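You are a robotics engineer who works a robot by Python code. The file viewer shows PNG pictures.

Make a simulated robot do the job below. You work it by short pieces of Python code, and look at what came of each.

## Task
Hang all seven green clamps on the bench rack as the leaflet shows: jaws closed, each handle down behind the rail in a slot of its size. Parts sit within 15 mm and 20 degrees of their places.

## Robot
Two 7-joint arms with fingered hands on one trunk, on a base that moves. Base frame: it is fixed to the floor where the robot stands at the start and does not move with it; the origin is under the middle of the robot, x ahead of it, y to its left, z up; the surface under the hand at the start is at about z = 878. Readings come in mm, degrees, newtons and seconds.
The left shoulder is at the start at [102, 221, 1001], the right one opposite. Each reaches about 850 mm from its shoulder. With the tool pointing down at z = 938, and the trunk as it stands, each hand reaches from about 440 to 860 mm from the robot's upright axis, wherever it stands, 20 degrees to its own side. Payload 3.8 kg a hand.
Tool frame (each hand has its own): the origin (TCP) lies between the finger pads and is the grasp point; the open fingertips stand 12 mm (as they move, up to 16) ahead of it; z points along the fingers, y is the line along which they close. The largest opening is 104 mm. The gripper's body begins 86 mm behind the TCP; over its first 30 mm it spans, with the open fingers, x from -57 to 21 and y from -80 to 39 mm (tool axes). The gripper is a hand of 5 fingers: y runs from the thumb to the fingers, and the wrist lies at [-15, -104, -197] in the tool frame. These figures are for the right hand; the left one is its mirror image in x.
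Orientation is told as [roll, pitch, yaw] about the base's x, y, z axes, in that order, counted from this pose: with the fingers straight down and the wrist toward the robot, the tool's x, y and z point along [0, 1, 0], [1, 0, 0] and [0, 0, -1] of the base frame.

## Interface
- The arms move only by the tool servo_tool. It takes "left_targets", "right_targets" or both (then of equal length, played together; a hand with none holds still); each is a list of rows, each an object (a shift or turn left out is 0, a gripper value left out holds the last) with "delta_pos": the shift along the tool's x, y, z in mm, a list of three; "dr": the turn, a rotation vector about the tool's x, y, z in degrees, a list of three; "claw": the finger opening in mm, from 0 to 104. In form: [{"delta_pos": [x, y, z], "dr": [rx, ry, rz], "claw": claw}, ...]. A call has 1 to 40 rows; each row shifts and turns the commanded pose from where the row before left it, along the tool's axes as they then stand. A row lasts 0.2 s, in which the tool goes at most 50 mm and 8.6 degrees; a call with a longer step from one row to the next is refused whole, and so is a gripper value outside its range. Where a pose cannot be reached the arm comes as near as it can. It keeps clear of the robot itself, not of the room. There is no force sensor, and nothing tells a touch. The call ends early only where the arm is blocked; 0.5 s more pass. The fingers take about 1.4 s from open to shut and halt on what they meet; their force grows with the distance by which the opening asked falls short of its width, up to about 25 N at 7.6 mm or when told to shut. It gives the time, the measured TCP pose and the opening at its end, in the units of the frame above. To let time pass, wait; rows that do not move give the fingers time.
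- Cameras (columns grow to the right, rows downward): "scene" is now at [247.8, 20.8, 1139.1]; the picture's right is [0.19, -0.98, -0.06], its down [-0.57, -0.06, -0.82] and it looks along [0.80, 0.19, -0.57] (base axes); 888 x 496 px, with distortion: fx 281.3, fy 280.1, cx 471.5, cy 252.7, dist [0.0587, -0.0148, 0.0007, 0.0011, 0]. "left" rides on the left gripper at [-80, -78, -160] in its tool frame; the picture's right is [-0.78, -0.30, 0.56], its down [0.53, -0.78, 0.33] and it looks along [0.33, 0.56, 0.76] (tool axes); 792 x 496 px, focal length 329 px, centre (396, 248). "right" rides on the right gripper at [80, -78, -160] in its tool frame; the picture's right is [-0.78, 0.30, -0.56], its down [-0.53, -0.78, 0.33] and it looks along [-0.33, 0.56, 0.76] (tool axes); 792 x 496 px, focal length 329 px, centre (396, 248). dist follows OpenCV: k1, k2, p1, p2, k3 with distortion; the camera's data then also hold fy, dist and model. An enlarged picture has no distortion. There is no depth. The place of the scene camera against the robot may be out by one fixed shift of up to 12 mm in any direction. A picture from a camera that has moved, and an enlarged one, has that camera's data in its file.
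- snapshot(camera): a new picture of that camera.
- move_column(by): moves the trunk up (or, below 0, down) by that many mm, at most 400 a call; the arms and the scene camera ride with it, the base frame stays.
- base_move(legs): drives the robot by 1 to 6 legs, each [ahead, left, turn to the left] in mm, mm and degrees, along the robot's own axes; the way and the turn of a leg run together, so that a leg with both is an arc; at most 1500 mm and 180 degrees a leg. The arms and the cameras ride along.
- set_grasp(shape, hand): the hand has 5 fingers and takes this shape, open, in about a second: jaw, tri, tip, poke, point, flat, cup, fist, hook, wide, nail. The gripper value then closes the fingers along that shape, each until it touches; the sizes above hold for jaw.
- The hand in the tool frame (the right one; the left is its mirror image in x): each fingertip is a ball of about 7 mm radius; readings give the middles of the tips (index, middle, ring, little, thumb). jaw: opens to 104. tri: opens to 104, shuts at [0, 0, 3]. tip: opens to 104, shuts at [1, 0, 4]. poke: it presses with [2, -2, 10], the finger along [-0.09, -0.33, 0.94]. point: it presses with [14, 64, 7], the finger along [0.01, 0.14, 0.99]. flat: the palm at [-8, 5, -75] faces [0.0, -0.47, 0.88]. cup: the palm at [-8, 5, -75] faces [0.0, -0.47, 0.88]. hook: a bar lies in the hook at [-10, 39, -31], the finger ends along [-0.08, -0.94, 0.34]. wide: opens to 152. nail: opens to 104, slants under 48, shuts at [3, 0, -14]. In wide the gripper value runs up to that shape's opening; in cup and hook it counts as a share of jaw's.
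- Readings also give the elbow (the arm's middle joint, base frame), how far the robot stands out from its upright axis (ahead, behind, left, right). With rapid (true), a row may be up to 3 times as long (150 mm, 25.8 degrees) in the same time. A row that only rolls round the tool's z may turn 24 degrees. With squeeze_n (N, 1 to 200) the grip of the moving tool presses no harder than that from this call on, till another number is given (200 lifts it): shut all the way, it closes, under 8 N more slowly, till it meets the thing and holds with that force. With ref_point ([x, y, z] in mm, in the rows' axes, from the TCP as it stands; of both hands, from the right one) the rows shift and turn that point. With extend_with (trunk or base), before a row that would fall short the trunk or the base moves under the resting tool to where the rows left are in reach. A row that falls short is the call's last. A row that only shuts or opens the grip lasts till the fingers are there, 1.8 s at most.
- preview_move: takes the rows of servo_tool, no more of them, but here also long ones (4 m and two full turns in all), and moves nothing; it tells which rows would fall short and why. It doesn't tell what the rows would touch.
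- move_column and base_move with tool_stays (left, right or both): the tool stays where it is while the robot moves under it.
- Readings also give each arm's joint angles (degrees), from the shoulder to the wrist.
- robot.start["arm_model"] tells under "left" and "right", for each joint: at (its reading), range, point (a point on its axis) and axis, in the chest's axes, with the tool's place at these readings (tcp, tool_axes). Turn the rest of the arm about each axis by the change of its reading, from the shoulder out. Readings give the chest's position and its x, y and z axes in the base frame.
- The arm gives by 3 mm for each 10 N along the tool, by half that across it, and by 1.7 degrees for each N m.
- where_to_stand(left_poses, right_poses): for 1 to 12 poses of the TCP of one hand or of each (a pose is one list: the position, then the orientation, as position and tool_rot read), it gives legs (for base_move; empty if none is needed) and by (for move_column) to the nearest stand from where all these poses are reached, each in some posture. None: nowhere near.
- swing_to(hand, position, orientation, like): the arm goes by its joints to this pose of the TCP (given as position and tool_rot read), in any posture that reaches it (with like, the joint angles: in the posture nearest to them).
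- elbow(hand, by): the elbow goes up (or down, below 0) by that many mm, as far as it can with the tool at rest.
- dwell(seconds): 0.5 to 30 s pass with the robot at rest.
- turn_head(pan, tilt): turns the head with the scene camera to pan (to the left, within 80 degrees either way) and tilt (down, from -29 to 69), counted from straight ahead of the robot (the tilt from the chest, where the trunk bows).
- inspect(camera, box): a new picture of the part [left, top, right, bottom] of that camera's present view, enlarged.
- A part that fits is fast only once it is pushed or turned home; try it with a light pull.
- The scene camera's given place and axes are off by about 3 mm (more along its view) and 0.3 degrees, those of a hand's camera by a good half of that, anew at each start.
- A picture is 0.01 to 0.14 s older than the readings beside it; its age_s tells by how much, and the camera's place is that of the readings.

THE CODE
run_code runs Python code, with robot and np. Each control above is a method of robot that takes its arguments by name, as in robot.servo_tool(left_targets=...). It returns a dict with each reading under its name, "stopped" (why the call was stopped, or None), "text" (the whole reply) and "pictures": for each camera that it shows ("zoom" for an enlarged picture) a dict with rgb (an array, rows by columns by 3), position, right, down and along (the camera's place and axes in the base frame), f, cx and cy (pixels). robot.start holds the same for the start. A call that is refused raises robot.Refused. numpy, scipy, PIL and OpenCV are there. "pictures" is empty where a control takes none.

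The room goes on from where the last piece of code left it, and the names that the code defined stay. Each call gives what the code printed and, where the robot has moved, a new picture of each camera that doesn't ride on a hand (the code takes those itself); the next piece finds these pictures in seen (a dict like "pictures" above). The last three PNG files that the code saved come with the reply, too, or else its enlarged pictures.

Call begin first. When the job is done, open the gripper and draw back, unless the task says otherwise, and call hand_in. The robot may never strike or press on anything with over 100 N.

Request:
begin()

```text
The code runs in /workdir/runs/start0.
t: 0.0
left_position: [482.0, 207.1, 1290.8]
left_tool_rot: [-0.1, 0.0, -0.1]
left_finger_gap: 103.4
left_shape: jaw
left_fingertips: [[-5.8, 58.0, 2.8], [9.6, 58.8, 4.7], [28.0, 59.9, 0.4], [43.6, 57.8, -18.5], [-0.2, -58.7, 2.7]]
left_joint angles: [162.9, 32.9, -78.1, 63.0, 93.8, -115.2, 32.5]
left_elbow: [252.0, 357.3, 1214.0]
right_position: [475.3, -244.2, 1288.8]
right_tool_rot: [-0.1, 0.0, 0.0]
right_finger_gap: 103.5
right_shape: jaw
right_fingertips: [[6.2, 57.9, 3.5], [-11.4, 59.1, 4.0], [-28.6, 58.4, 0.2], [-43.0, 57.8, -18.8], [0.0, -59.1, 1.7]]
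right_joint angles: [164.6, 38.0, -80.5, 64.6, -85.1, 115.2, -151.1]
right_elbow: [240.3, -378.4, 1210.0]
trunk travel left (down, up): [-100.0, 356.0]
robot x, y, heading: [-0.1, -0.3, 0.0]
stands out: [558.0, 316.0, 427.0, 446.0]
chest position: [64.6, -0.1, 1012.7]
chest axes: [[0.9459, 0.0, -0.3246], [0.0, 1.0, 0.0], [0.3246, 0.0, 0.9459]]
head pan, tilt: [11.4, 16.4]
at 0 s; pictures: scene
```

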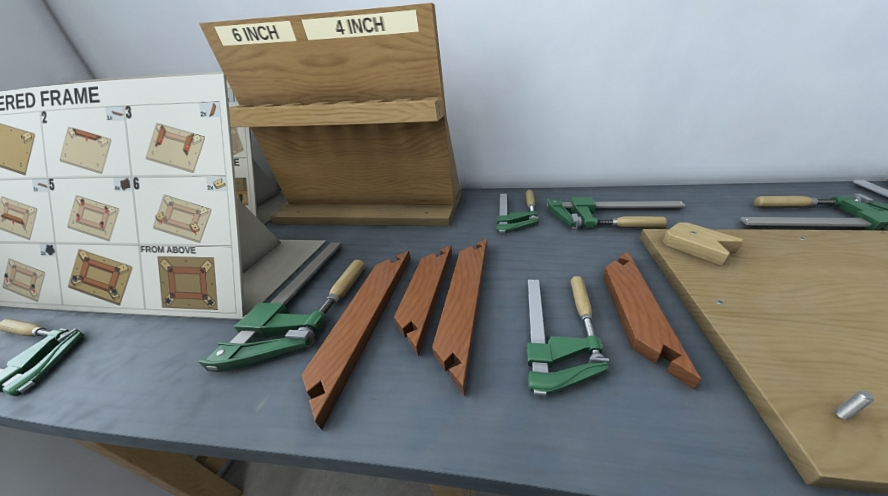

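```python
import time, PIL.Image as I
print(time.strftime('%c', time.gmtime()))
print(robot.start.keys())
print(robot.start['arm_model'])
def save(p,n):
    I.fromarray(p['rgb']).save(n)
r=robot.snapshot(camera='left'); save(r['pictures']['left'],'l.png'); print({k:v for k,v in r['pictures']['left'].items() if k!='rgb'})
r=robot.snapshot(camera='right'); save(r['pictures']['right'],'r.png')
r=robot.turn_head(pan=45,tilt=16); save(r['pictures']['scene'],'s.png'); print({k:v for k,v in r['pictures']['scene'].items() if k!='rgb'})
r=robot.turn_head(pan=-40,tilt=16)
```

```text
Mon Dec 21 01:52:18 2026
dict_keys(['stopped', 'text', 't', 'left_position', 'left_tool_rot', 'left_finger_gap', 'left_shape', 'left_fingertips', 'left_joint angles', 'left_elbow', 'right_position', 'right_tool_rot', 'right_finger_gap', 'right_shape', 'right_fingertips', 'right_joint angles', 'right_elbow', 'trunk travel left (down, up)', 'robot x, y, heading', 'stands out', 'chest position', 'chest axes', 'head pan, tilt', 'pictures', 'arm_model'])
{'left': {'at': [162.94, 32.91, -78.15, 63.05, 93.77, -115.17, 32.51], 'range': [[-66.0, 170.0], [-23.0, 147.0], [-147.0, 147.0], [2.0, 144.0], [-164.0, 164.0], [-115.0, 115.0], [-172.0, 172.0]], 'point': [[39.6, 152.1, 0.2], [39.6, 221.1, 0.2], [61.2, 268.7, 70.5], [110.3, 355.5, 251.4], [125.2, 329.8, 356.3], [142.0, 221.4, 550.5], [187.6, 221.4, 519.7]], 'axis': [[0.0, -1.0, 0.0], [-0.9561, 0.0, 0.2931], [-0.2461, -0.5434, -0.8026], [0.9684, -0.1724, -0.1802], [-0.0755, 0.4861, -0.8707], [-0.3008, -0.8436, -0.4449], [-0.8283, 0.0, 0.5602]], 'slides': [False, False, False, False, False, False, False], 'tcp': [304.8, 206.4, 397.8], 'tool_axes': [[-0.0003, 1.0, -0.0003], [0.9459, 0.0004, 0.3244], [0.3244, -0.0002, -0.9459]]}, 'right': {'at': [164.61, 37.98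, -80.53, 64.58, -85.08, 115.16, -151.06], 'range': [[-66.0, 170.0], [-23.0, 147.0], [-147.0, 147.0], [2.0, 144.0], [-164.0, 164.0], [-115.0, 115.0], [-172.0, 172.0]], 'point': [[39.6, -152.1, 0.2], [39.6, -221.1, 0.2], [57.9, -275.0, 66.8], [100.7, -377.8, 240.7], [115.8, -358.1, 346.9], [136.3, -260.4, 546.3], [181.8, -260.4, 515.5]], 'axis': [[0.0, -1.0, 0.0], [0.9642, 0.0, -0.265], [0.2089, -0.6153, 0.7601], [-0.9779, -0.1297, 0.1638], [0.0917, 0.4381, 0.8942], [-0.2709, 0.8751, -0.401], [0.8283, -0.0003, -0.5602]], 'slides': [False, False, False, False, False, False, False], 'tcp': [299.1, -245.5, 393.6], 'tool_axes': [[0.0002, 1.0, -0.0002], [0.9459, -0.0001, 0.3244], [0.3244, -0.0003, -0.9459]]}}
{'position': array([ 404.9,  125.5, 1451.3]), 'right': array([-0.2969, -0.776 , -0.5565]), 'down': array([-0.7771,  0.5351, -0.3315]), 'along': array([ 0.555 ,  0.3339, -0.7619]), 'f': 328.7, 'cx': 396.0, 'cy': 248.0, 'age_s': 0.039}
Traceback (most recent call last):
  File "code1", line 10, in <module>
    r=robot.turn_head(pan=45,tilt=16); save(r['pictures']['scene'],'s.png'); print({k:v for k,v in r['pictures']['scene'].items() if k!='rgb'})
                                            ~~~~~~~~~~~~~^^^^^^^^^
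KeyError: 'scene'
at 1 s; pictures: scene, l.png, r.png
```

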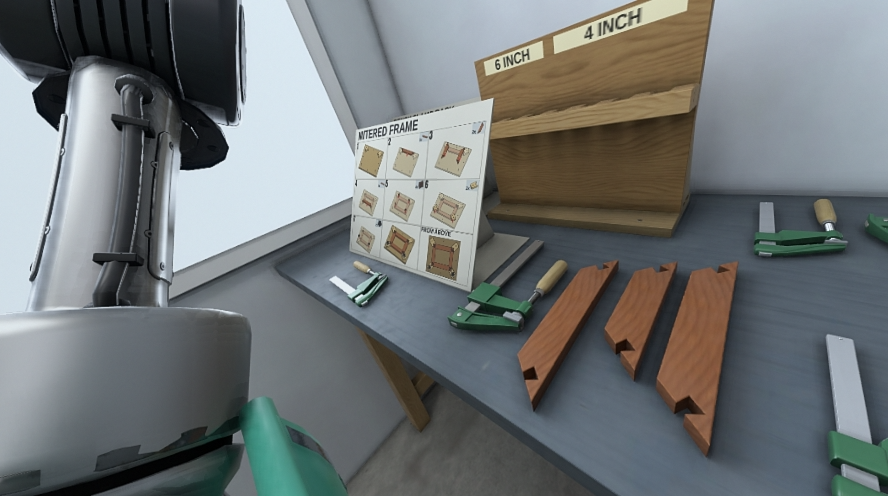

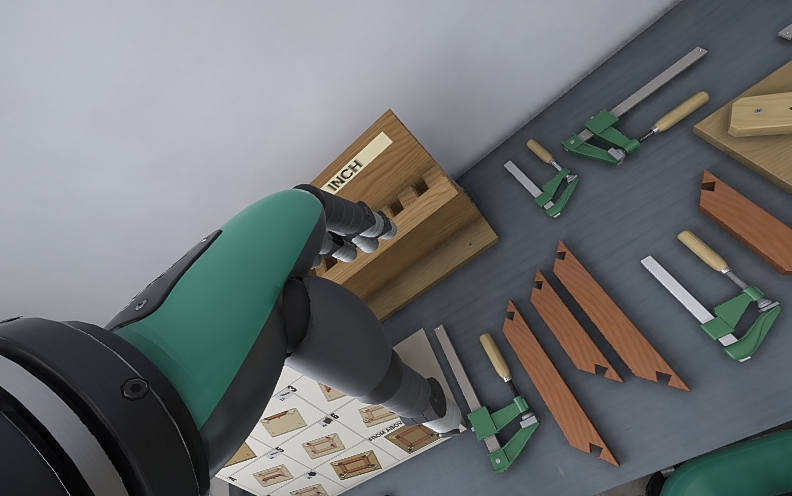

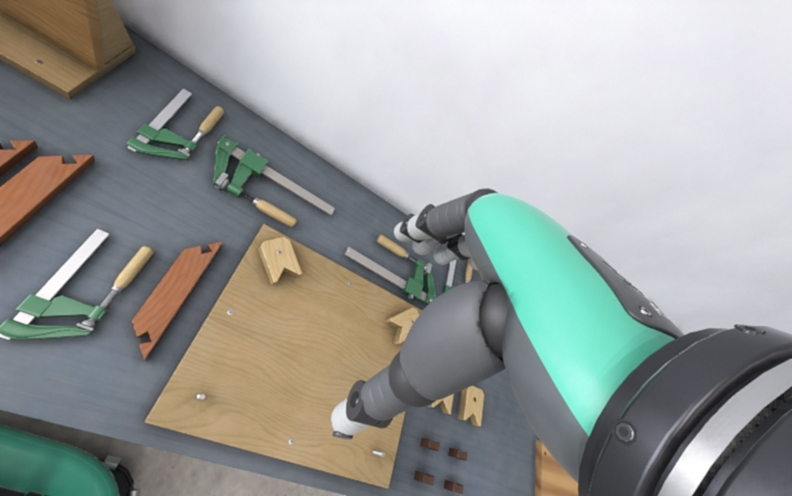

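```python
def snap(c,n=None):
    p=robot.snapshot(camera=c)['pictures'][c]
    if n: save(p,n)
    return p
def meta(p): return {k:(np.round(v,3).tolist() if isinstance(v,np.ndarray) else v) for k,v in p.items() if k!='rgb'}
r=robot.turn_head(pan=-35,tilt=16); print(r['text'])
S0=snap('scene','s0.png'); print(meta(S0))
r=robot.turn_head(pan=0,tilt=16)
S1=snap('scene','s1.png'); print(meta(S1))
r=robot.turn_head(pan=25,tilt=10)
```

```text
t: 3.3
left_position: [482.0, 207.1, 1290.8]
left_tool_rot: [-0.1, 0.0, -0.1]
left_finger_gap: 103.4
left_shape: jaw
left_fingertips: [[-5.8, 58.0, 2.8], [9.6, 58.8, 4.7], [28.0, 59.9, 0.4], [43.6, 57.8, -18.5], [-0.2, -58.7, 2.7]]
left_joint angles: [162.9, 32.9, -78.2, 63.0, 93.8, -115.2, 32.5]
left_elbow: [252.0, 357.3, 1214.0]
right_position: [475.3, -244.2, 1288.8]
right_tool_rot: [-0.1, 0.0, 0.0]
right_finger_gap: 103.5
right_shape: jaw
right_fingertips: [[6.2, 57.9, 3.5], [-11.4, 59.1, 4.0], [-28.6, 58.4, 0.2], [-43.0, 57.8, -18.8], [0.0, -59.1, 1.7]]
right_joint angles: [164.6, 38.0, -80.5, 64.6, -85.1, 115.2, -151.1]
right_elbow: [240.3, -378.4, 1210.0]
trunk travel left (down, up): [-100.0, 356.0]
robot x, y, heading: [-0.1, -0.3, 0.0]
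stands out: [558.0, 316.0, 427.0, 446.0]
chest position: [64.5, -0.1, 1012.7]
chest axes: [[0.9459, 0.0, -0.3245], [0.0, 1.0, 0.0], [0.3245, 0.0, 0.9459]]
head pan, tilt: [-34.9, 16.0]
{'position': [232.2, -60.0, 1145.4], 'right': [-0.541, -0.82, 0.186], 'down': [-0.526, 0.158, -0.836], 'along': [0.656, -0.55, -0.516], 'f': 281.3, 'cx': 471.5, 'cy': 252.7, 'fy': 280.1, 'dist': [0.059, -0.015, 0.001, 0.001, 0.0], 'model': 'radial', 'age_s': 0.028}
{'position': [250.0, -0.0, 1139.2], 'right': [-0.0, -1.0, 0.0], 'down': [-0.572, 0.0, -0.82], 'along': [0.82, -0.0, -0.572], 'f': 281.3, 'cx': 471.5, 'cy': 252.7, 'fy': 280.1, 'dist': [0.059, -0.015, 0.001, 0.001, 0.0], 'model': 'radial', 'age_s': 0.044}
at 6 s; pictures: scene, s0.png, s1.png
```

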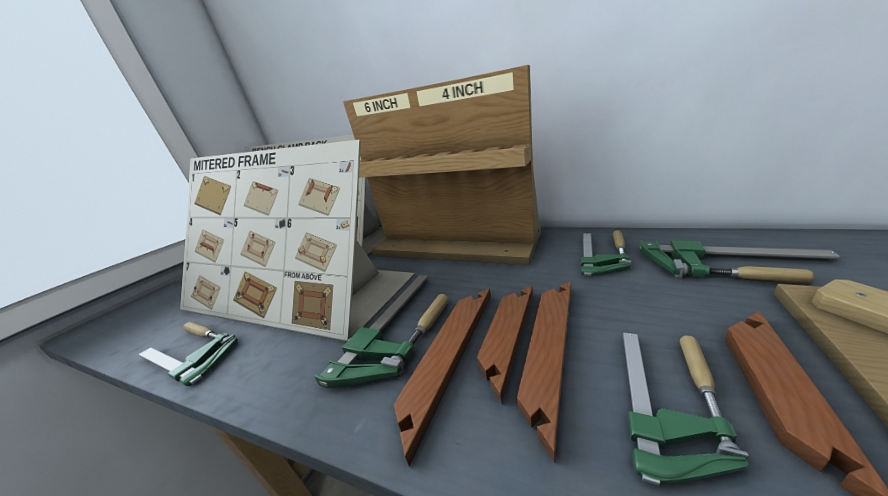

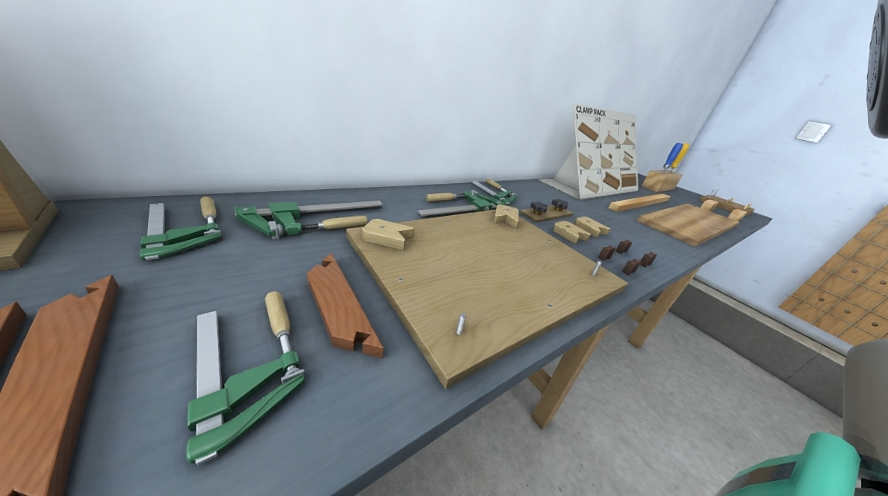

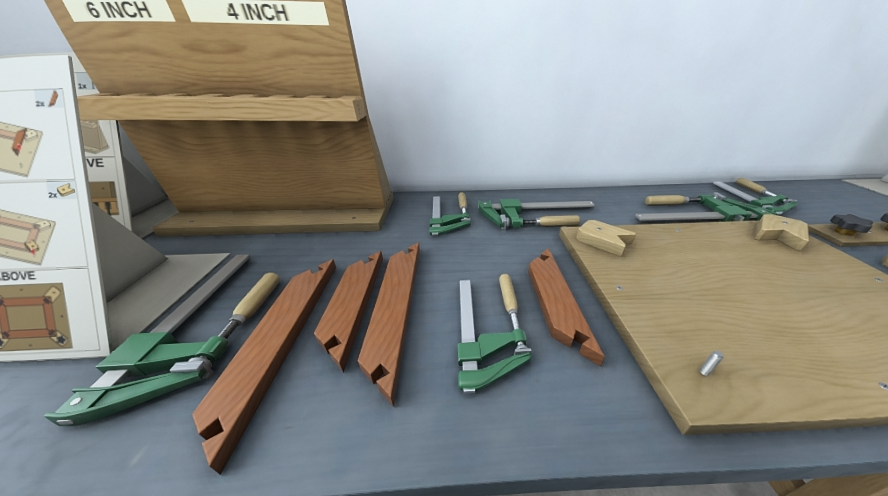

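```python
from scipy.spatial.transform import Rotation as Rot
import cv2
R0=np.array([[0,1,0],[1,0,0],[0,0,-1.]])
def rpy2R(rpy): return Rot.from_euler('xyz',rpy,degrees=True).as_matrix()@R0
def R2rpy(R): return Rot.from_matrix(R@R0.T).as_euler('xyz',degrees=True)
ST={}
def upd(r):
    ST.update({k:v for k,v in r.items() if k not in('pictures',)})
    if r.get('stopped'): print('STOPPED',r['stopped'])
    return r
def pose(h): return np.array(ST[h+'_position'],float), rpy2R(ST[h+'_tool_rot'])
def ray(p,u,v):
    if 'dist' in p and p.get('dist') is not None and np.any(p['dist']):
        K=np.array([[p['f'],0,p['cx']],[0,p.get('fy',p['f']),p['cy']],[0,0,1]])
        x,y=cv2.undistortPointsIter(np.array([[[u,v]]],float),K,np.array(p['dist'],float),None,None,(3,100,1e-9))[0,0]
    else:
        x=(u-p['cx'])/p['f']; y=(v-p['cy'])/p.get('fy',p['f'])
    d=x*np.array(p['right'])+y*np.array(p['down'])+np.array(p['along'])
    return np.array(p['position'],float),d/np.linalg.norm(d)
def onz(p,u,v,z):
    o,d=ray(p,u,v); return o+d*(z-o[2])/d[2]
def proj(p,X):
    X=np.atleast_2d(np.array(X,float))-p['position']
    c=np.stack([X@p['right'],X@p['down'],X@p['along']],1)
    K=np.array([[p['f'],0,p['cx']],[0,p.get('fy',p['f']),p['cy']],[0,0,1]])
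    d=np.array(p['dist'],float) if p.get('dist') is not None else np.zeros(5)
    return cv2.projectPoints(c,np.zeros(3),np.zeros(3),K,d)[0][:,0]
def tri(obs):
    A=np.zeros((3,3));b=np.zeros(3);rs=[]
    for p,u,v in obs:
        o,d=ray(p,u,v);M=np.eye(3)-np.outer(d,d);A+=M;b+=M@o;rs.append((o,M))
    X=np.linalg.solve(A,b)
    return X,[round(float(np.linalg.norm(M@(X-o))),1) for o,M in rs]
np.set_printoptions(precision=1,suppress=True)
r=upd(robot.move_column(by=340)); print(r['text'])
r=upd(robot.turn_head(pan=25,tilt=30))
S2=snap('scene'); print(meta(S2))
```

```text
t: 10.7
left_position: [482.4, 205.9, 1629.5]
left_tool_rot: [-0.2, 0.1, -0.2]
left_finger_gap: 103.4
left_shape: jaw
left_fingertips: [[-5.8, 58.0, 2.8], [9.6, 58.8, 4.7], [28.0, 59.9, 0.4], [43.6, 57.8, -18.5], [-0.2, -58.7, 2.7]]
left_joint angles: [126.8, 22.5, -55.9, 50.1, 66.5, -115.2, 22.2]
left_elbow: [222.7, 308.9, 1547.3]
right_position: [475.6, -245.5, 1627.8]
right_tool_rot: [0.0, 0.1, 0.1]
right_finger_gap: 103.5
right_shape: jaw
right_fingertips: [[6.2, 57.9, 3.5], [-11.4, 59.1, 4.0], [-28.6, 58.4, 0.2], [-43.0, 57.8, -18.8], [0.0, -59.1, 1.7]]
right_joint angles: [135.4, 31.0, -76.3, 52.3, -95.3, 108.6, -158.7]
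right_elbow: [190.3, -348.1, 1561.8]
trunk travel left (down, up): [-440.0, 16.0]
robot x, y, heading: [-0.1, -0.3, 0.0]
stands out: [559.0, 316.0, 387.0, 415.0]
chest position: [-29.2, -0.0, 1369.6]
chest axes: [[1.0, 0.0, -0.0017], [0.0, 1.0, 0.0], [0.0017, 0.0, 1.0]]
head pan, tilt: [25.1, 9.9]
{'position': [92.1, 42.7, 1522.8], 'right': [0.424, -0.906, -0.001], 'down': [-0.454, -0.212, -0.866], 'along': [0.784, 0.367, -0.501], 'f': 281.3, 'cx': 471.5, 'cy': 252.7, 'fy': 280.1, 'dist': [0.059, -0.015, 0.001, 0.001, 0.0], 'model': 'radial', 'age_s': 0.038}
at 12 s; pictures: scene
```

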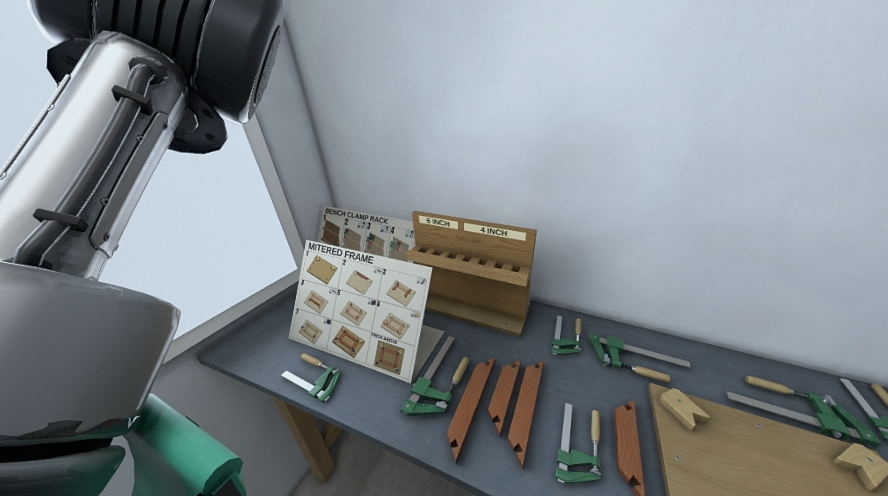

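```python
def zoom(c,box,n=None):
    p=robot.inspect(camera=c,box=[int(b) for b in box])['pictures']['zoom']
    if n: save(p,n)
    return p
Z1=zoom('scene',[300,190,440,270],'z1.png'); print(meta(Z1), Z1['rgb'].shape)
Z2=zoom('scene',[390,200,560,345],'z2.png')
L1=snap('left','l.png')
```

```text
{'position': [92.1, 42.7, 1522.8], 'right': [0.424, -0.906, -0.001], 'down': [-0.454, -0.212, -0.866], 'along': [0.784, 0.367, -0.501], 'f': 1749.4, 'cx': 1065.9, 'cy': 390.5, 'age_s': 0.038} (498, 888, 3)
at 12 s; pictures: z1.png, z2.png, l.png
```

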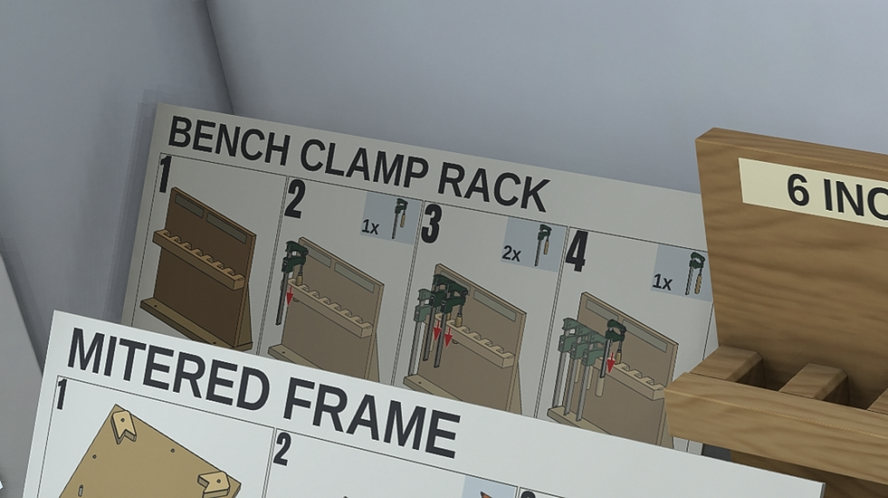

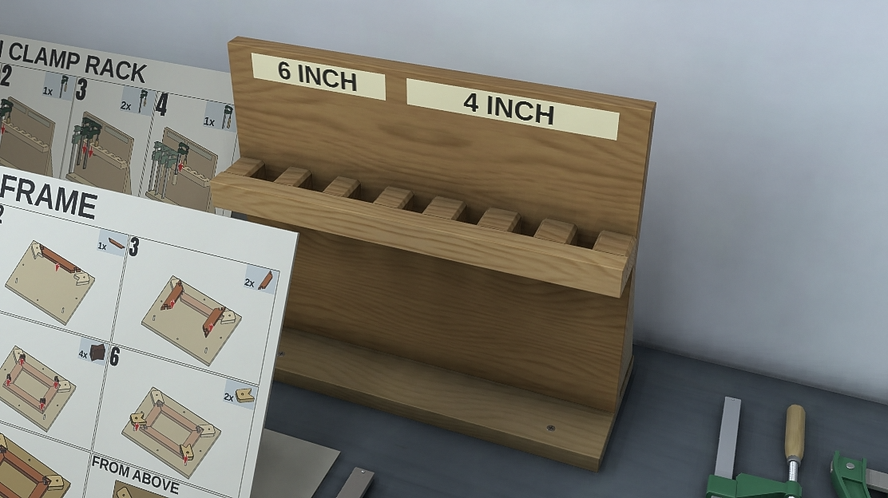

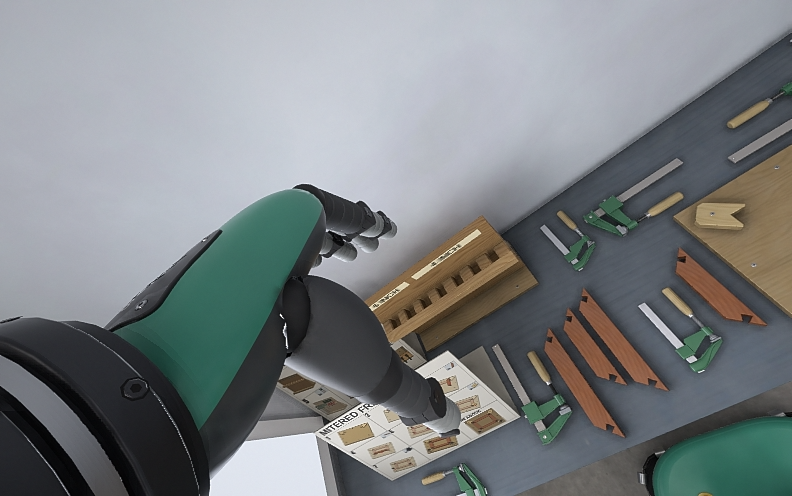

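```python
Z3=zoom('scene',[340,220,420,265],'z1.png')
Z4=zoom('left',[380,200,560,360],'z2.png')
print(meta(Z4))
print('rack top right',tri([(Z2,654,101),(S1,349,0)]))
print('rail front right top', tri([(Z2,625,263),(S1,358,97)]))
print('rail front right bot', tri([(Z2,620,297),(S1,358,121)]))
print('rail front left top', tri([(Z2,211,180),(S1,78,95)]))
print('foot', tri([(Z2,599,471),(S1,380,229)]))
print('leaflet1 top right', tri([(Z2,298,233),(S1,70,55)]))
for n,(u,v) in dict(l1bl=(289,338),l1br=(412,383),tabl=(196,358),tabf=(480,495),wall=(888,378),wall2=(540,302)).items(): print(n,onz(S2,u,v,878))
```

```text
{'position': [403.8, 127.6, 1791.1], 'right': [-0.296, -0.777, -0.555], 'down': [-0.776, 0.535, -0.334], 'along': [0.556, 0.332, -0.762], 'f': 1019.1, 'cx': 166.6, 'cy': 148.8, 'age_s': 0.048}
rack top right (array([ 793.6,  175.5, 1196.3]), [2.4, 2.4])
rail front right top (array([ 727.2,  169.2, 1085.2]), [2.7, 2.7])
rail front right bot (array([ 720.4,  171.5, 1055.3]), [0.3, 0.3])
rail front left top (array([ 707.3,  548.6, 1082.1]), [6.6, 6.6])
foot (array([706.8, 169.2, 874.7]), [0.7, 0.7])
leaflet1 top right (array([ 592.5,  386.1, 1132.9]), [0.2, 0.2])
l1bl [416.2 790.6 878. ]
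l1br [442.3 372.6 878. ]
tabl [268.7 950.5 878. ]
tabf [311.9 129.4 878. ]
wall [ 974.3 -690.2  878. ]
wall2 [890.2 152.2 878. ]
at 12 s; pictures: z1.png, z2.png
```

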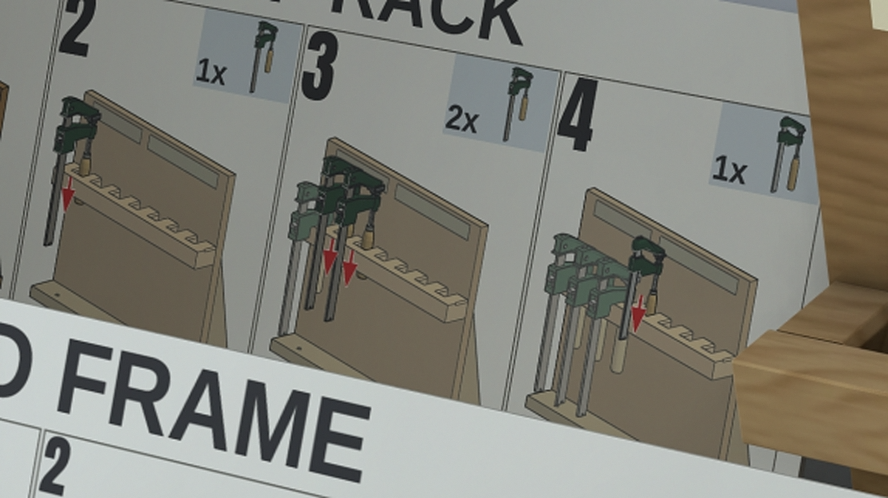

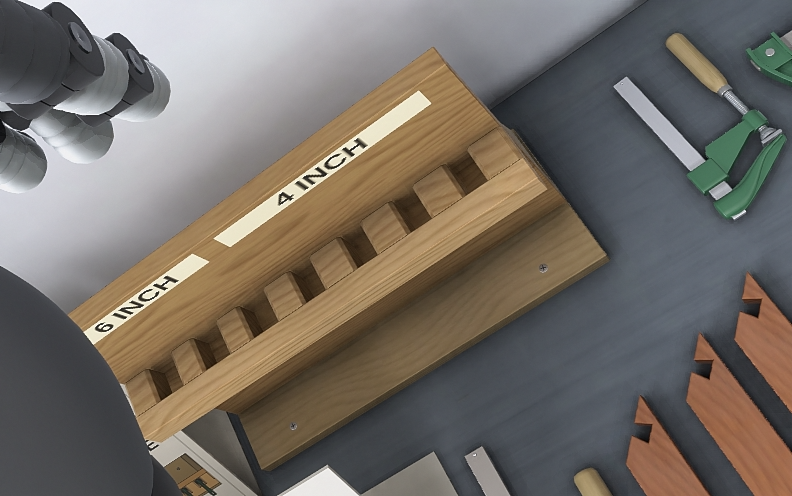

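```python
def rows_between(p0,Ra,p1,Rb,step=35,ang=7,n=None):
    rv=Rot.from_matrix(Ra.T@Rb).as_rotvec()
    if n is None: n=int(max(1,np.ceil(np.linalg.norm(p1-p0)/step),np.ceil(np.degrees(np.linalg.norm(rv))/ang)))
    rows=[];R=Ra.copy();dR=Rot.from_rotvec(rv/n).as_matrix()
    for i in range(n):
        rows.append({'delta_pos':(R.T@(p1-p0)/n).tolist(),'dr':np.degrees(rv/n).tolist()})
        R=R@dR
    return rows
def path_rows(h,wps,step=35,ang=7):
    p,R=pose(h);rows=[]
    for w in wps:
        p1=np.array(w[0],float) if w[0] is not None else p; R1=w[1] if w[1] is not None else R
        rows+=rows_between(p,R,p1,R1,step,ang); p,R=p1,R1
    return rows,p,R
def perr(h,p,R):
    a,Ra=pose(h); return a-p, np.degrees(Rot.from_matrix(Ra@R.T).as_rotvec())
def go(h,wps,step=35,ang=7,claw=None,quiet=False,**kw):
    rows,p,R=path_rows(h,wps,step,ang)
    if claw is not None: rows[0]['claw']=claw
    for i in range(0,len(rows),40):
        r=upd(robot.servo_tool(**{h+'_targets':rows[i:i+40]},**kw))
        if r.get('stopped'): print(r['text'][:500]); break
    e=perr(h,p,R)
    if not quiet: print(h,'at',np.array(ST[h+'_position']),np.array(ST[h+'_tool_rot']),'err',e[0],e[1],'gap',ST[h+'_finger_gap'],'q',np.array(ST[h+'_joint angles']))
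    return r
def prev(h,wps,step=100,ang=20):
    rows,p,R=path_rows(h,wps,step,ang)
    r=robot.preview_move(**{h+'_targets':rows}); print(r['text']); return r
CAM={'left':(np.array([-80,-78,-160.]),np.array([[-0.78,-0.30,0.56],[0.53,-0.78,0.33],[0.33,0.56,0.76]]).T),
     'right':(np.array([80,-78,-160.]),np.array([[-0.78,0.30,-0.56],[-0.53,-0.78,0.33],[-0.33,0.56,0.76]]).T)}
print('leaflet2 TL',tri([(Z1,158,103),(seen['scene'] if False else Z1,158,103),(S0,0,0)]) if False else '')
print(onz(Z1,158,103,1133),onz(Z1,53,311,1133))
for u,v in [(250,495),(600,483),(880,470)]: print(onz(S1,u,v,878))
for u,v in [(400,192),(870,175)]: print(onz(S1,u,v,878))
r=robot.where_to_stand(left_poses=[[600,750,1350,0,0,0]]); print(r['text'])
prev('left',[([550,700,1450],rpy2R([0,0,30]))])
```

```text
leaflet2 TL 
[ 787.5  992.  1133. ] [ 565.1  804.8 1133. ]
[323.  157.2 878. ]
[328.7 -93.9 878. ]
[ 339.4 -305.2  878. ]
[872.7 166.6 878. ]
[ 959.9 -977.   878. ]
legs: [[75.0, 375.0, 0.0]]
by: 0.0
left hand would fall short: row 5, 6 (row 5: the arm is stretched; short by 41.0 mm and 2.0 degrees; no clear posture reaches the last pose from here; it does with the base 200.0 mm ahead and 0.0 to the left; it does with the tool turned by [15.0, -26.0, 0.0] degrees about the base axes; with extend_with the robot looks for a place from which the rows are in reach)
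left fingertips at the last pose, as now bent (base frame): [[601.0, 727.0, 1449.0], [594.0, 742.0, 1448.0], [586.0, 757.0, 1452.0], [576.0, 768.0, 1471.0], [497.0, 673.0, 1449.0]]
at 12 s; pictures: scene
```

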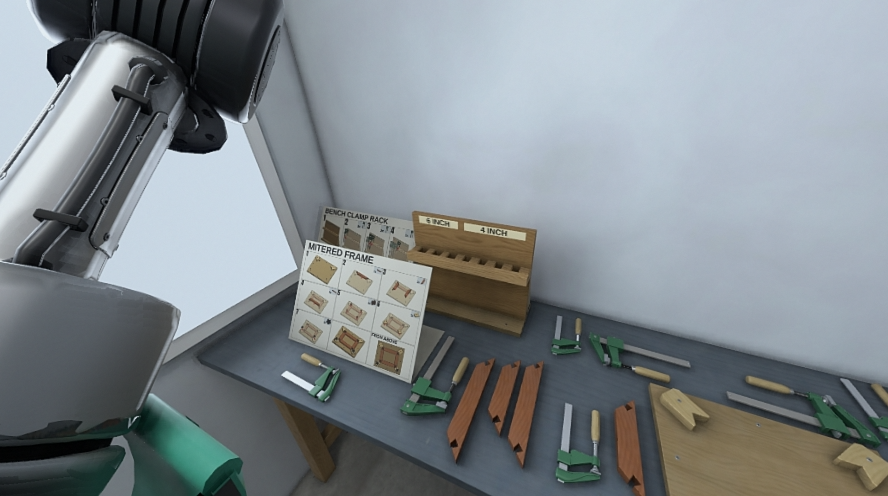

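```python
r=upd(robot.base_move(legs=[[-10,350,0]])); print(r['text'])
prev('left',[([640,720,1400],rpy2R([0,0,0]))])
```

```text
t: 15.2
left_position: [472.5, 556.2, 1630.1]
left_tool_rot: [-0.2, 0.1, 0.0]
left_finger_gap: 103.4
left_shape: jaw
left_fingertips: [[-5.8, 58.0, 2.8], [9.6, 58.8, 4.7], [28.0, 59.9, 0.4], [43.6, 57.8, -18.5], [-0.2, -58.7, 2.7]]
left_joint angles: [127.0, 22.3, -56.0, 49.7, 66.5, -115.3, 22.0]
left_elbow: [211.6, 657.1, 1551.9]
right_position: [466.2, 103.1, 1629.7]
right_tool_rot: [-0.1, 0.0, 0.3]
right_finger_gap: 103.5
right_shape: jaw
right_fingertips: [[6.2, 57.9, 3.5], [-11.4, 59.1, 4.0], [-28.6, 58.4, 0.2], [-43.0, 57.8, -18.8], [0.0, -59.1, 1.7]]
right_joint angles: [135.5, 30.8, -76.3, 52.0, -95.3, 108.6, -158.8]
right_elbow: [183.0, -1.1, 1563.8]
trunk travel left (down, up): [-439.0, 17.0]
robot x, y, heading: [-12.3, 348.0, 0.1]
stands out: [558.0, 322.0, 387.0, 413.0]
chest position: [-39.7, 347.9, 1368.2]
chest axes: [[1.0, 0.0032, -0.0012], [-0.0032, 1.0, -0.0012], [0.0012, 0.0012, 1.0]]
head pan, tilt: [25.1, 30.0]
every row is in reach
left fingertips at the last pose, as now bent (base frame): [[696.0, 713.0, 1398.0], [697.0, 730.0, 1397.0], [698.0, 747.0, 1401.0], [695.0, 761.0, 1421.0], [579.0, 718.0, 1399.0]]
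at 15 s; pictures: scene
```

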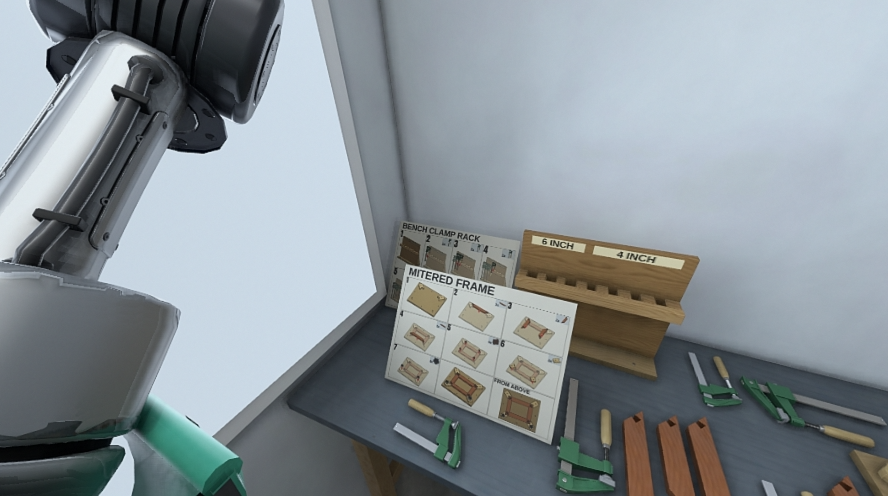

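```python
S3=seen['scene']
go('left',[([650,770,1380],rpy2R([0,0,0]))])
L2=snap('left','l.png')
```

```text
left at [ 648.3  767.  1381. ] [-0.2  0.1  0. ] err [-1.7 -3.   1. ] [-0.2  0.1  0. ] gap 103.4 q [106.1  28.1 -59.4  17.2  65.4 -78.3 -13.3]
at 18 s; pictures: scene, l.png
```

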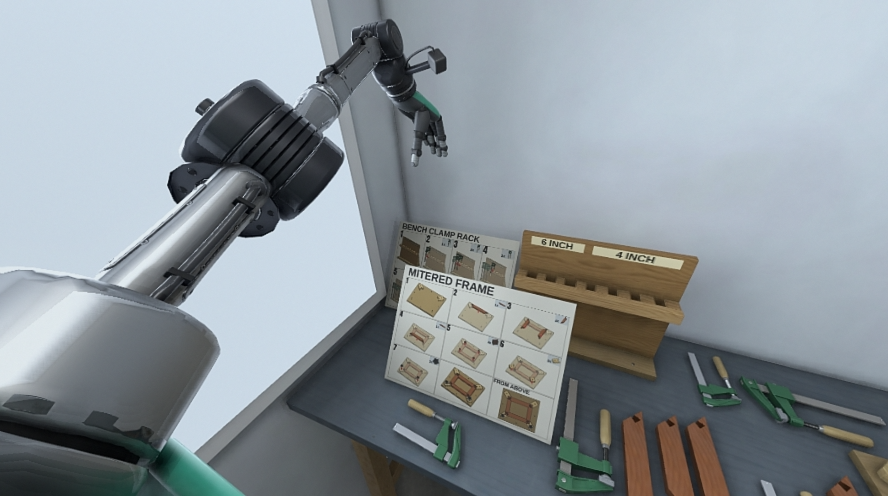

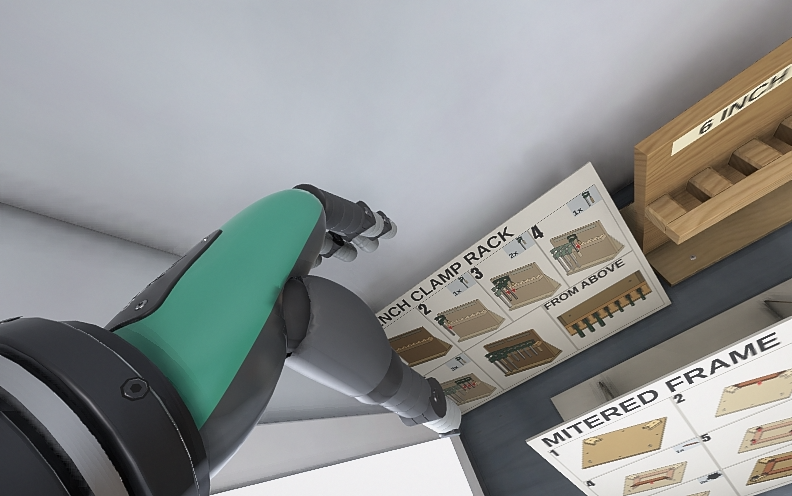

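```python
Za=zoom('left',[540,250,672,345],'z1.png')
Zb=zoom('left',[430,315,570,410],'z2.png')
Zc=zoom('left',[620,130,792,290],'z3.png')
```

```text
at 18 s; pictures: z1.png, z2.png, z3.png
```

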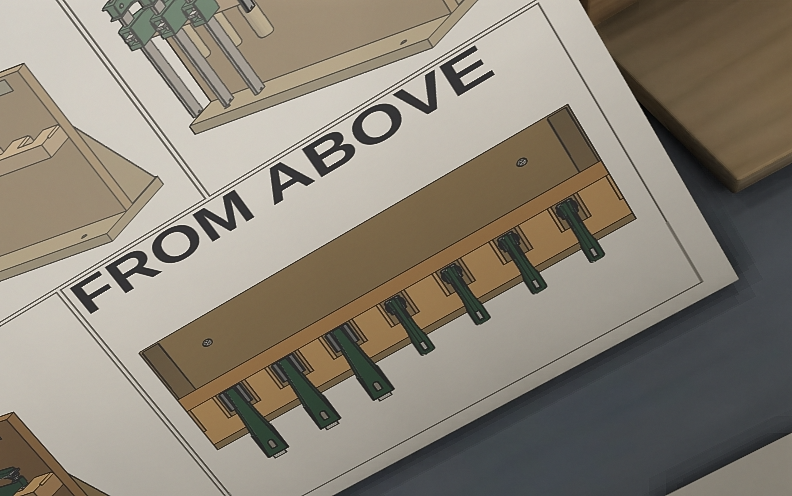

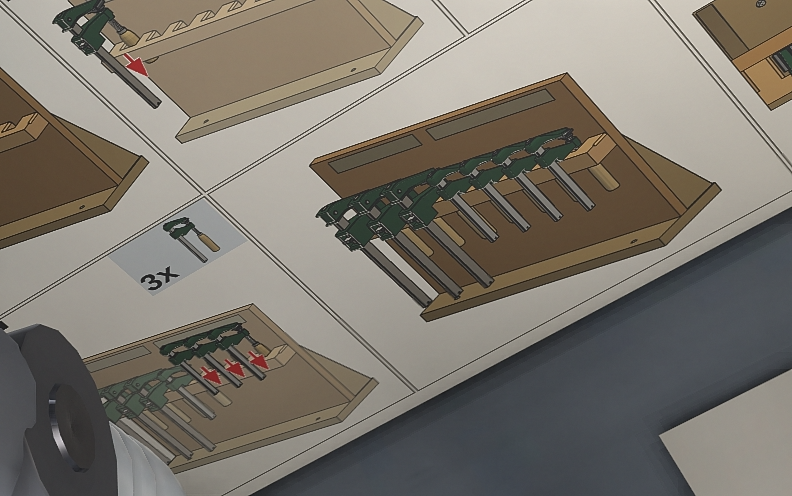

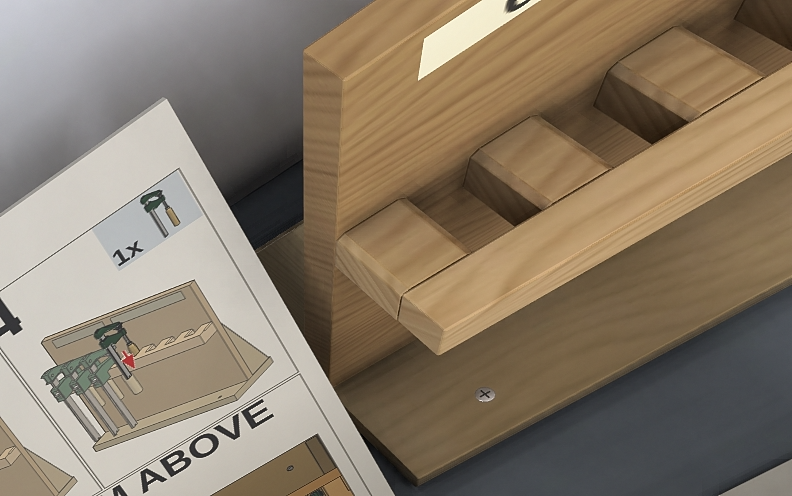

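```python
from PIL import ImageDraw
def zoom_at(c,X,half,base=None,n=None):
    base=base or snap(c)
    X=np.array(X,float)
    pts=np.array([X+half*np.array(s) for s in [(1,1,0),(1,-1,0),(-1,1,0),(-1,-1,0)]]) if np.isscalar(half) else np.array([X+np.array(half)*np.array(s) for s in [(a,b,c_) for a in(1,-1) for b in (1,-1) for c_ in (1,-1)]])
    uv=proj(base,pts); H,W=base['rgb'].shape[:2]
    box=[max(0,uv[:,0].min()),max(0,uv[:,1].min()),min(W,uv[:,0].max()),min(H,uv[:,1].max())]
    return zoom(c,box,n)
def rect(p,O,eu,ev,ur,vr,s=3,grid=20,n=None,marks=()):
    # picture right = eu, up = ev
    O=np.array(O,float);eu=np.array(eu,float);ev=np.array(ev,float)
    us=np.arange(ur[0],ur[1],1/s);vs=np.arange(vr[1],vr[0],-1/s)
    U,V=np.meshgrid(us,vs);X=O+U[...,None]*eu+V[...,None]*ev
    Xc=X-p['position'];z=Xc@p['along'];x=Xc@p['right']/z;y=Xc@p['down']/z
    if p.get('dist') is not None:
        k1,k2,p1,p2,k3=p['dist'];r2=x*x+y*y;k=1+k1*r2+k2*r2**2+k3*r2**3
        x,y=x*k+2*p1*x*y+p2*(r2+2*x*x),y*k+p1*(r2+2*y*y)+2*p2*x*y
    im=cv2.remap(p['rgb'],(x*p['f']+p['cx']).astype('f4'),(y*p.get('fy',p['f'])+p['cy']).astype('f4'),cv2.INTER_CUBIC)
    im=I.fromarray(im);d=ImageDraw.Draw(im,'RGBA')
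    if grid:
        for u in np.arange(np.ceil(ur[0]/grid)*grid,ur[1],grid):
            px=(u-ur[0])*s;d.line([px,0,px,im.size[1]],fill=(255,255,0,70));d.text((px+2,2),str(int(u)),fill=(255,255,0,255))
        for v in np.arange(np.ceil(vr[0]/grid)*grid,vr[1],grid):
            py=(vr[1]-v)*s;d.line([0,py,im.size[0],py],fill=(255,255,0,70));d.text((2,py+1),str(int(v)),fill=(255,255,0,255))
    for m in marks:
        px=(m[0]-ur[0])*s;py=(vr[1]-m[1])*s;d.ellipse([px-3,py-3,px+3,py+3],fill=(255,0,0,255))
    if n: im.save(n)
    return im
def top(p,c,z,hx=150,hy=150,s=3,n=None,**k):
    # right = -y (labels are -y), up = x
    return rect(p,[0,0,z],[0,-1,0],[1,0,0],(-c[1]-hy,-c[1]+hy),(c[0]-hx,c[0]+hx),s,n=n,**k)
go('left',[([520,520,1400],rpy2R([0,0,0])),([520,440,1250],None)])
L3=snap('left','l.png')
Zd=zoom_at('left',[490,320,890],140,L3,'z1.png')
top(Zd,[490,320],890,150,120,n='z2.png')
```

```text
left at [ 521.4  440.8 1247.4] [0.1 0.1 0.2] err [ 1.4  0.8 -2.6] [0.1 0.1 0.2] gap 103.4 q [ 83.1  36.9 -68.9 101.6  55.2 -89.3  58.2]
at 21 s; pictures: scene, l.png, z1.png, z2.png
```

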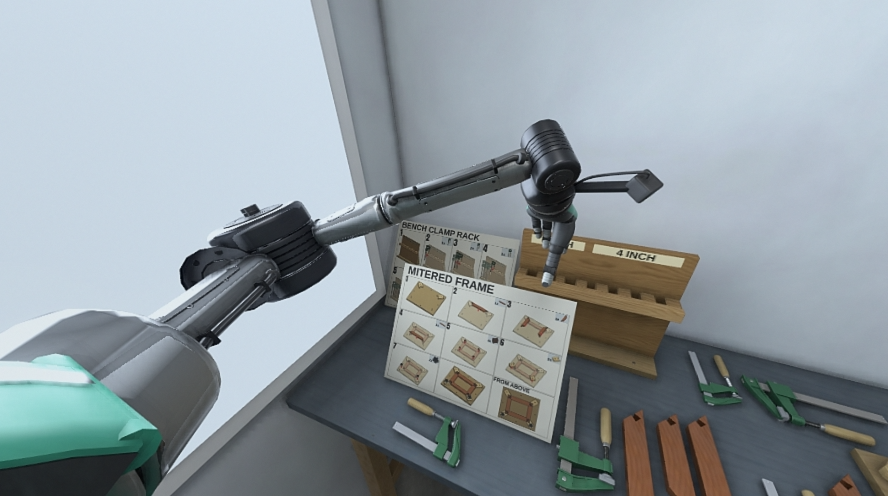

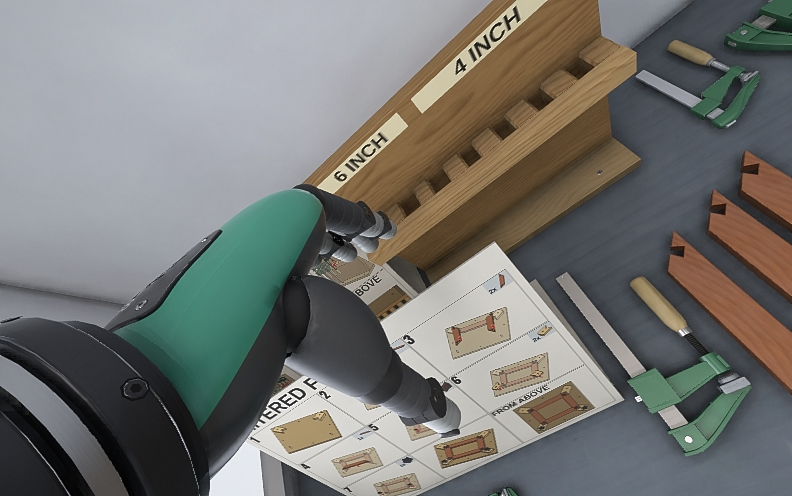

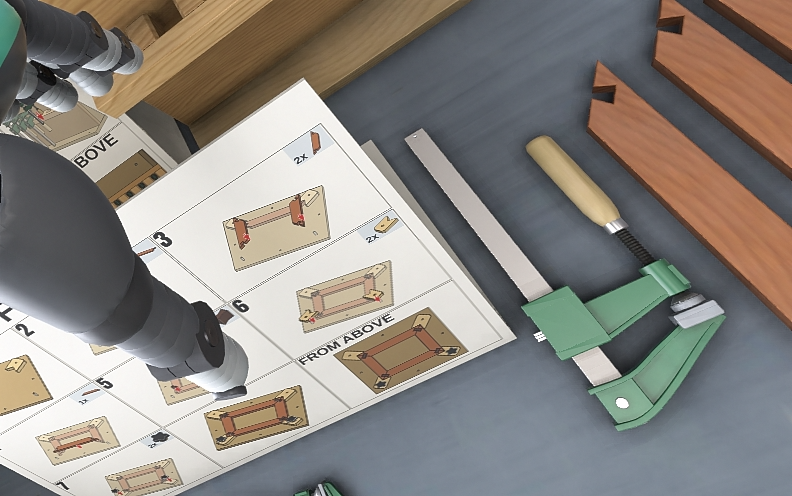

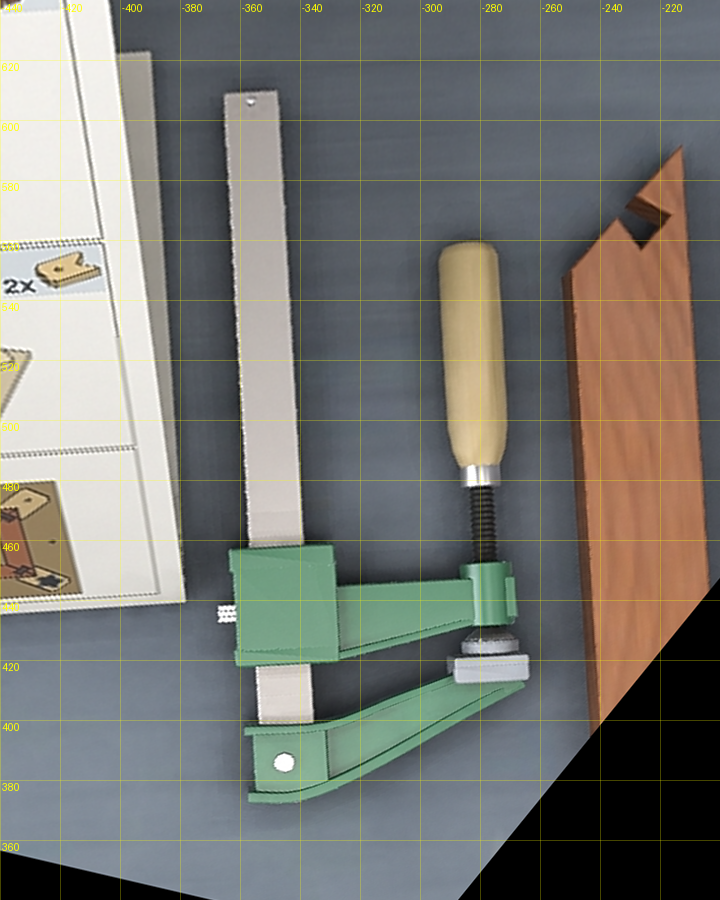

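```python
Ze=zoom('left',[370,20,650,270],'z1.png')
upd(robot.turn_head(pan=-25,tilt=42))
S4=snap('scene')
Zf=zoom_at('scene',[740,-100,890],150,S4,'z2.png')
Zg=zoom_at('scene',[480,0,890],110,S4,'z3.png')
```

```text
at 23 s; pictures: scene, z1.png, z2.png, z3.png
```

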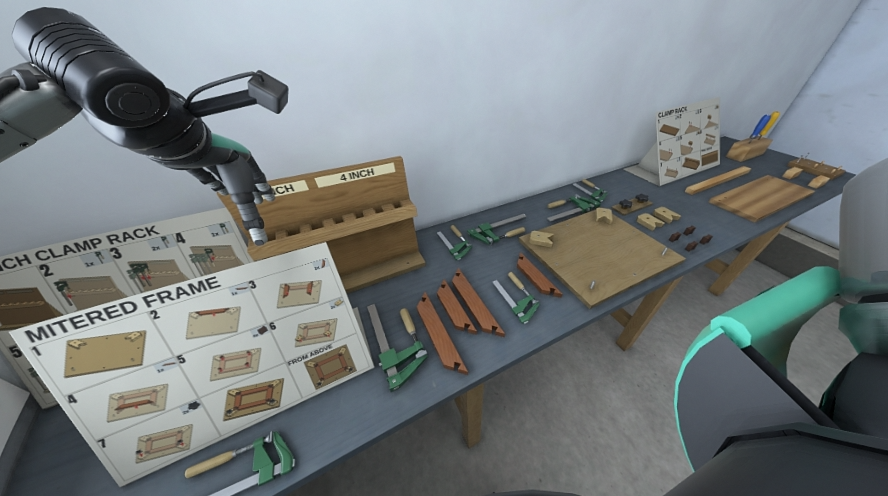

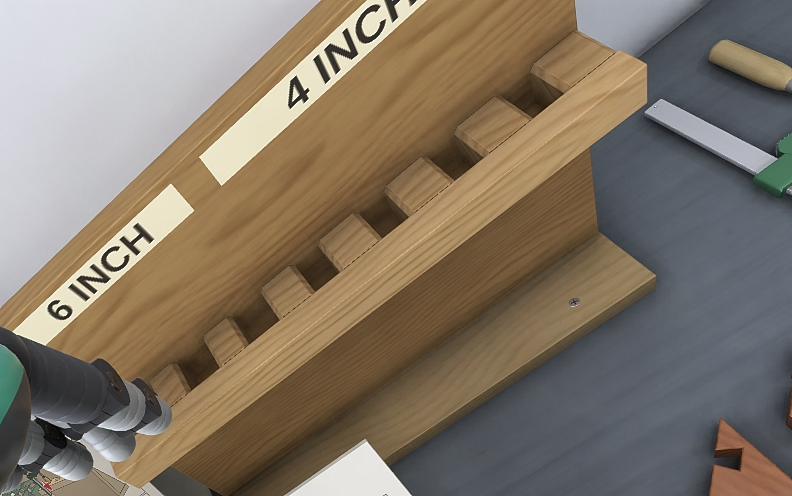

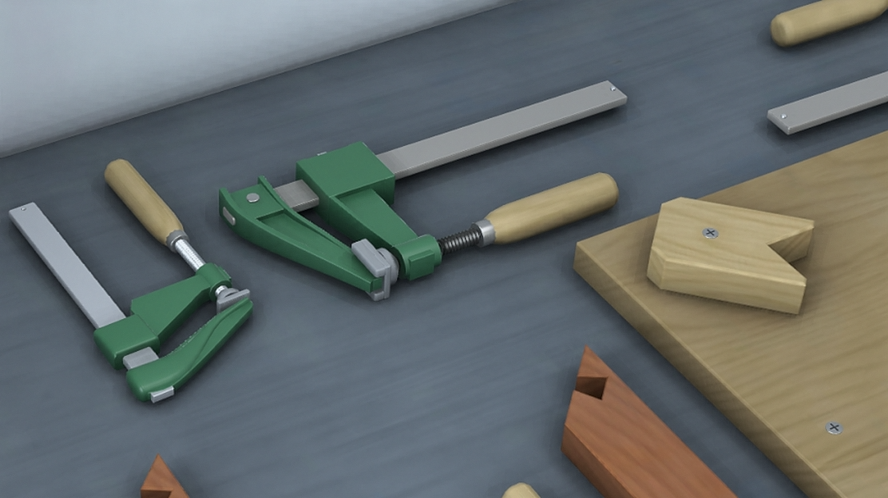

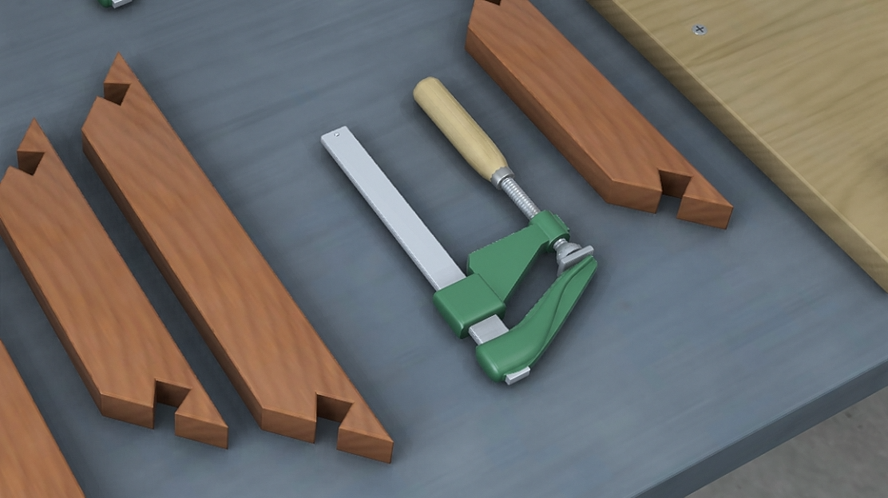

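```python
print('rail FR top',tri([(Z4,545,183),(Ze,645,63),(Z2,625,263)]))
print('screwR',tri([(Z4,543,268),(Ze,574,302),(Z2,551,428)]))
print('screwL',tri([(Z4,293,427),(Zc,485,395),(Z2,281,353)]))
print('rail FL top',tri([(Zc,442,331),(Z2,211,180),(Z1,665,385)]))
print('board top FL',tri([(Zc,344,80),(Z1,696,139)]))
print('seam R',tri([(Z4,521,157),(Ze,616,53)]))
print('large bar end',tri([(Zd,415,137),(S1,240,257)]))
a=top(Z4,[735,360],1084,50,210,s=3,grid=20)
b=top(Ze,[735,360],1084,50,210,s=3,grid=20)
c=top(Zc,[735,360],1084,50,210,s=3,grid=20)
def vcat(ims,n):
    W=max(i.size[0] for i in ims);H=sum(i.size[1] for i in ims);o=I.new('RGB',(W,H));y=0
    for i in ims:o.paste(i,(0,y));y+=i.size[1]
    o.save(n)
def hcat(ims,n):
    W=sum(i.size[0] for i in ims);H=max(i.size[1] for i in ims);o=I.new('RGB',(W,H));y=0
    for i in ims:o.paste(i,(y,0));y+=i.size[0]
    o.save(n)
vcat([a,b,c],'z1.png')
top(Zg,[480,0],887,110,80,s=4,n='z2.png',grid=20)
```

```text
rail FR top (array([ 711. ,  173.3, 1087.7]), [4.9, 6.0, 7.3])
screwR (array([725.1, 223.5, 885.5]), [1.2, 2.7, 3.7])
screwL (array([707.8, 502.3, 886.6]), [1.7, 2.7, 4.0])
rail FL top (array([ 696.3,  550.7, 1082.7]), [5.4, 2.6, 3.0])
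board top FL (array([ 746.4,  553.9, 1195.7]), [3.8, 3.8])
seam R (array([ 737.5,  176.7, 1075.4]), [0.7, 0.7])
large bar end (array([609.7, 355.9, 879.2]), [1.3, 1.3])
at 23 s; pictures: z1.png, z2.png
```

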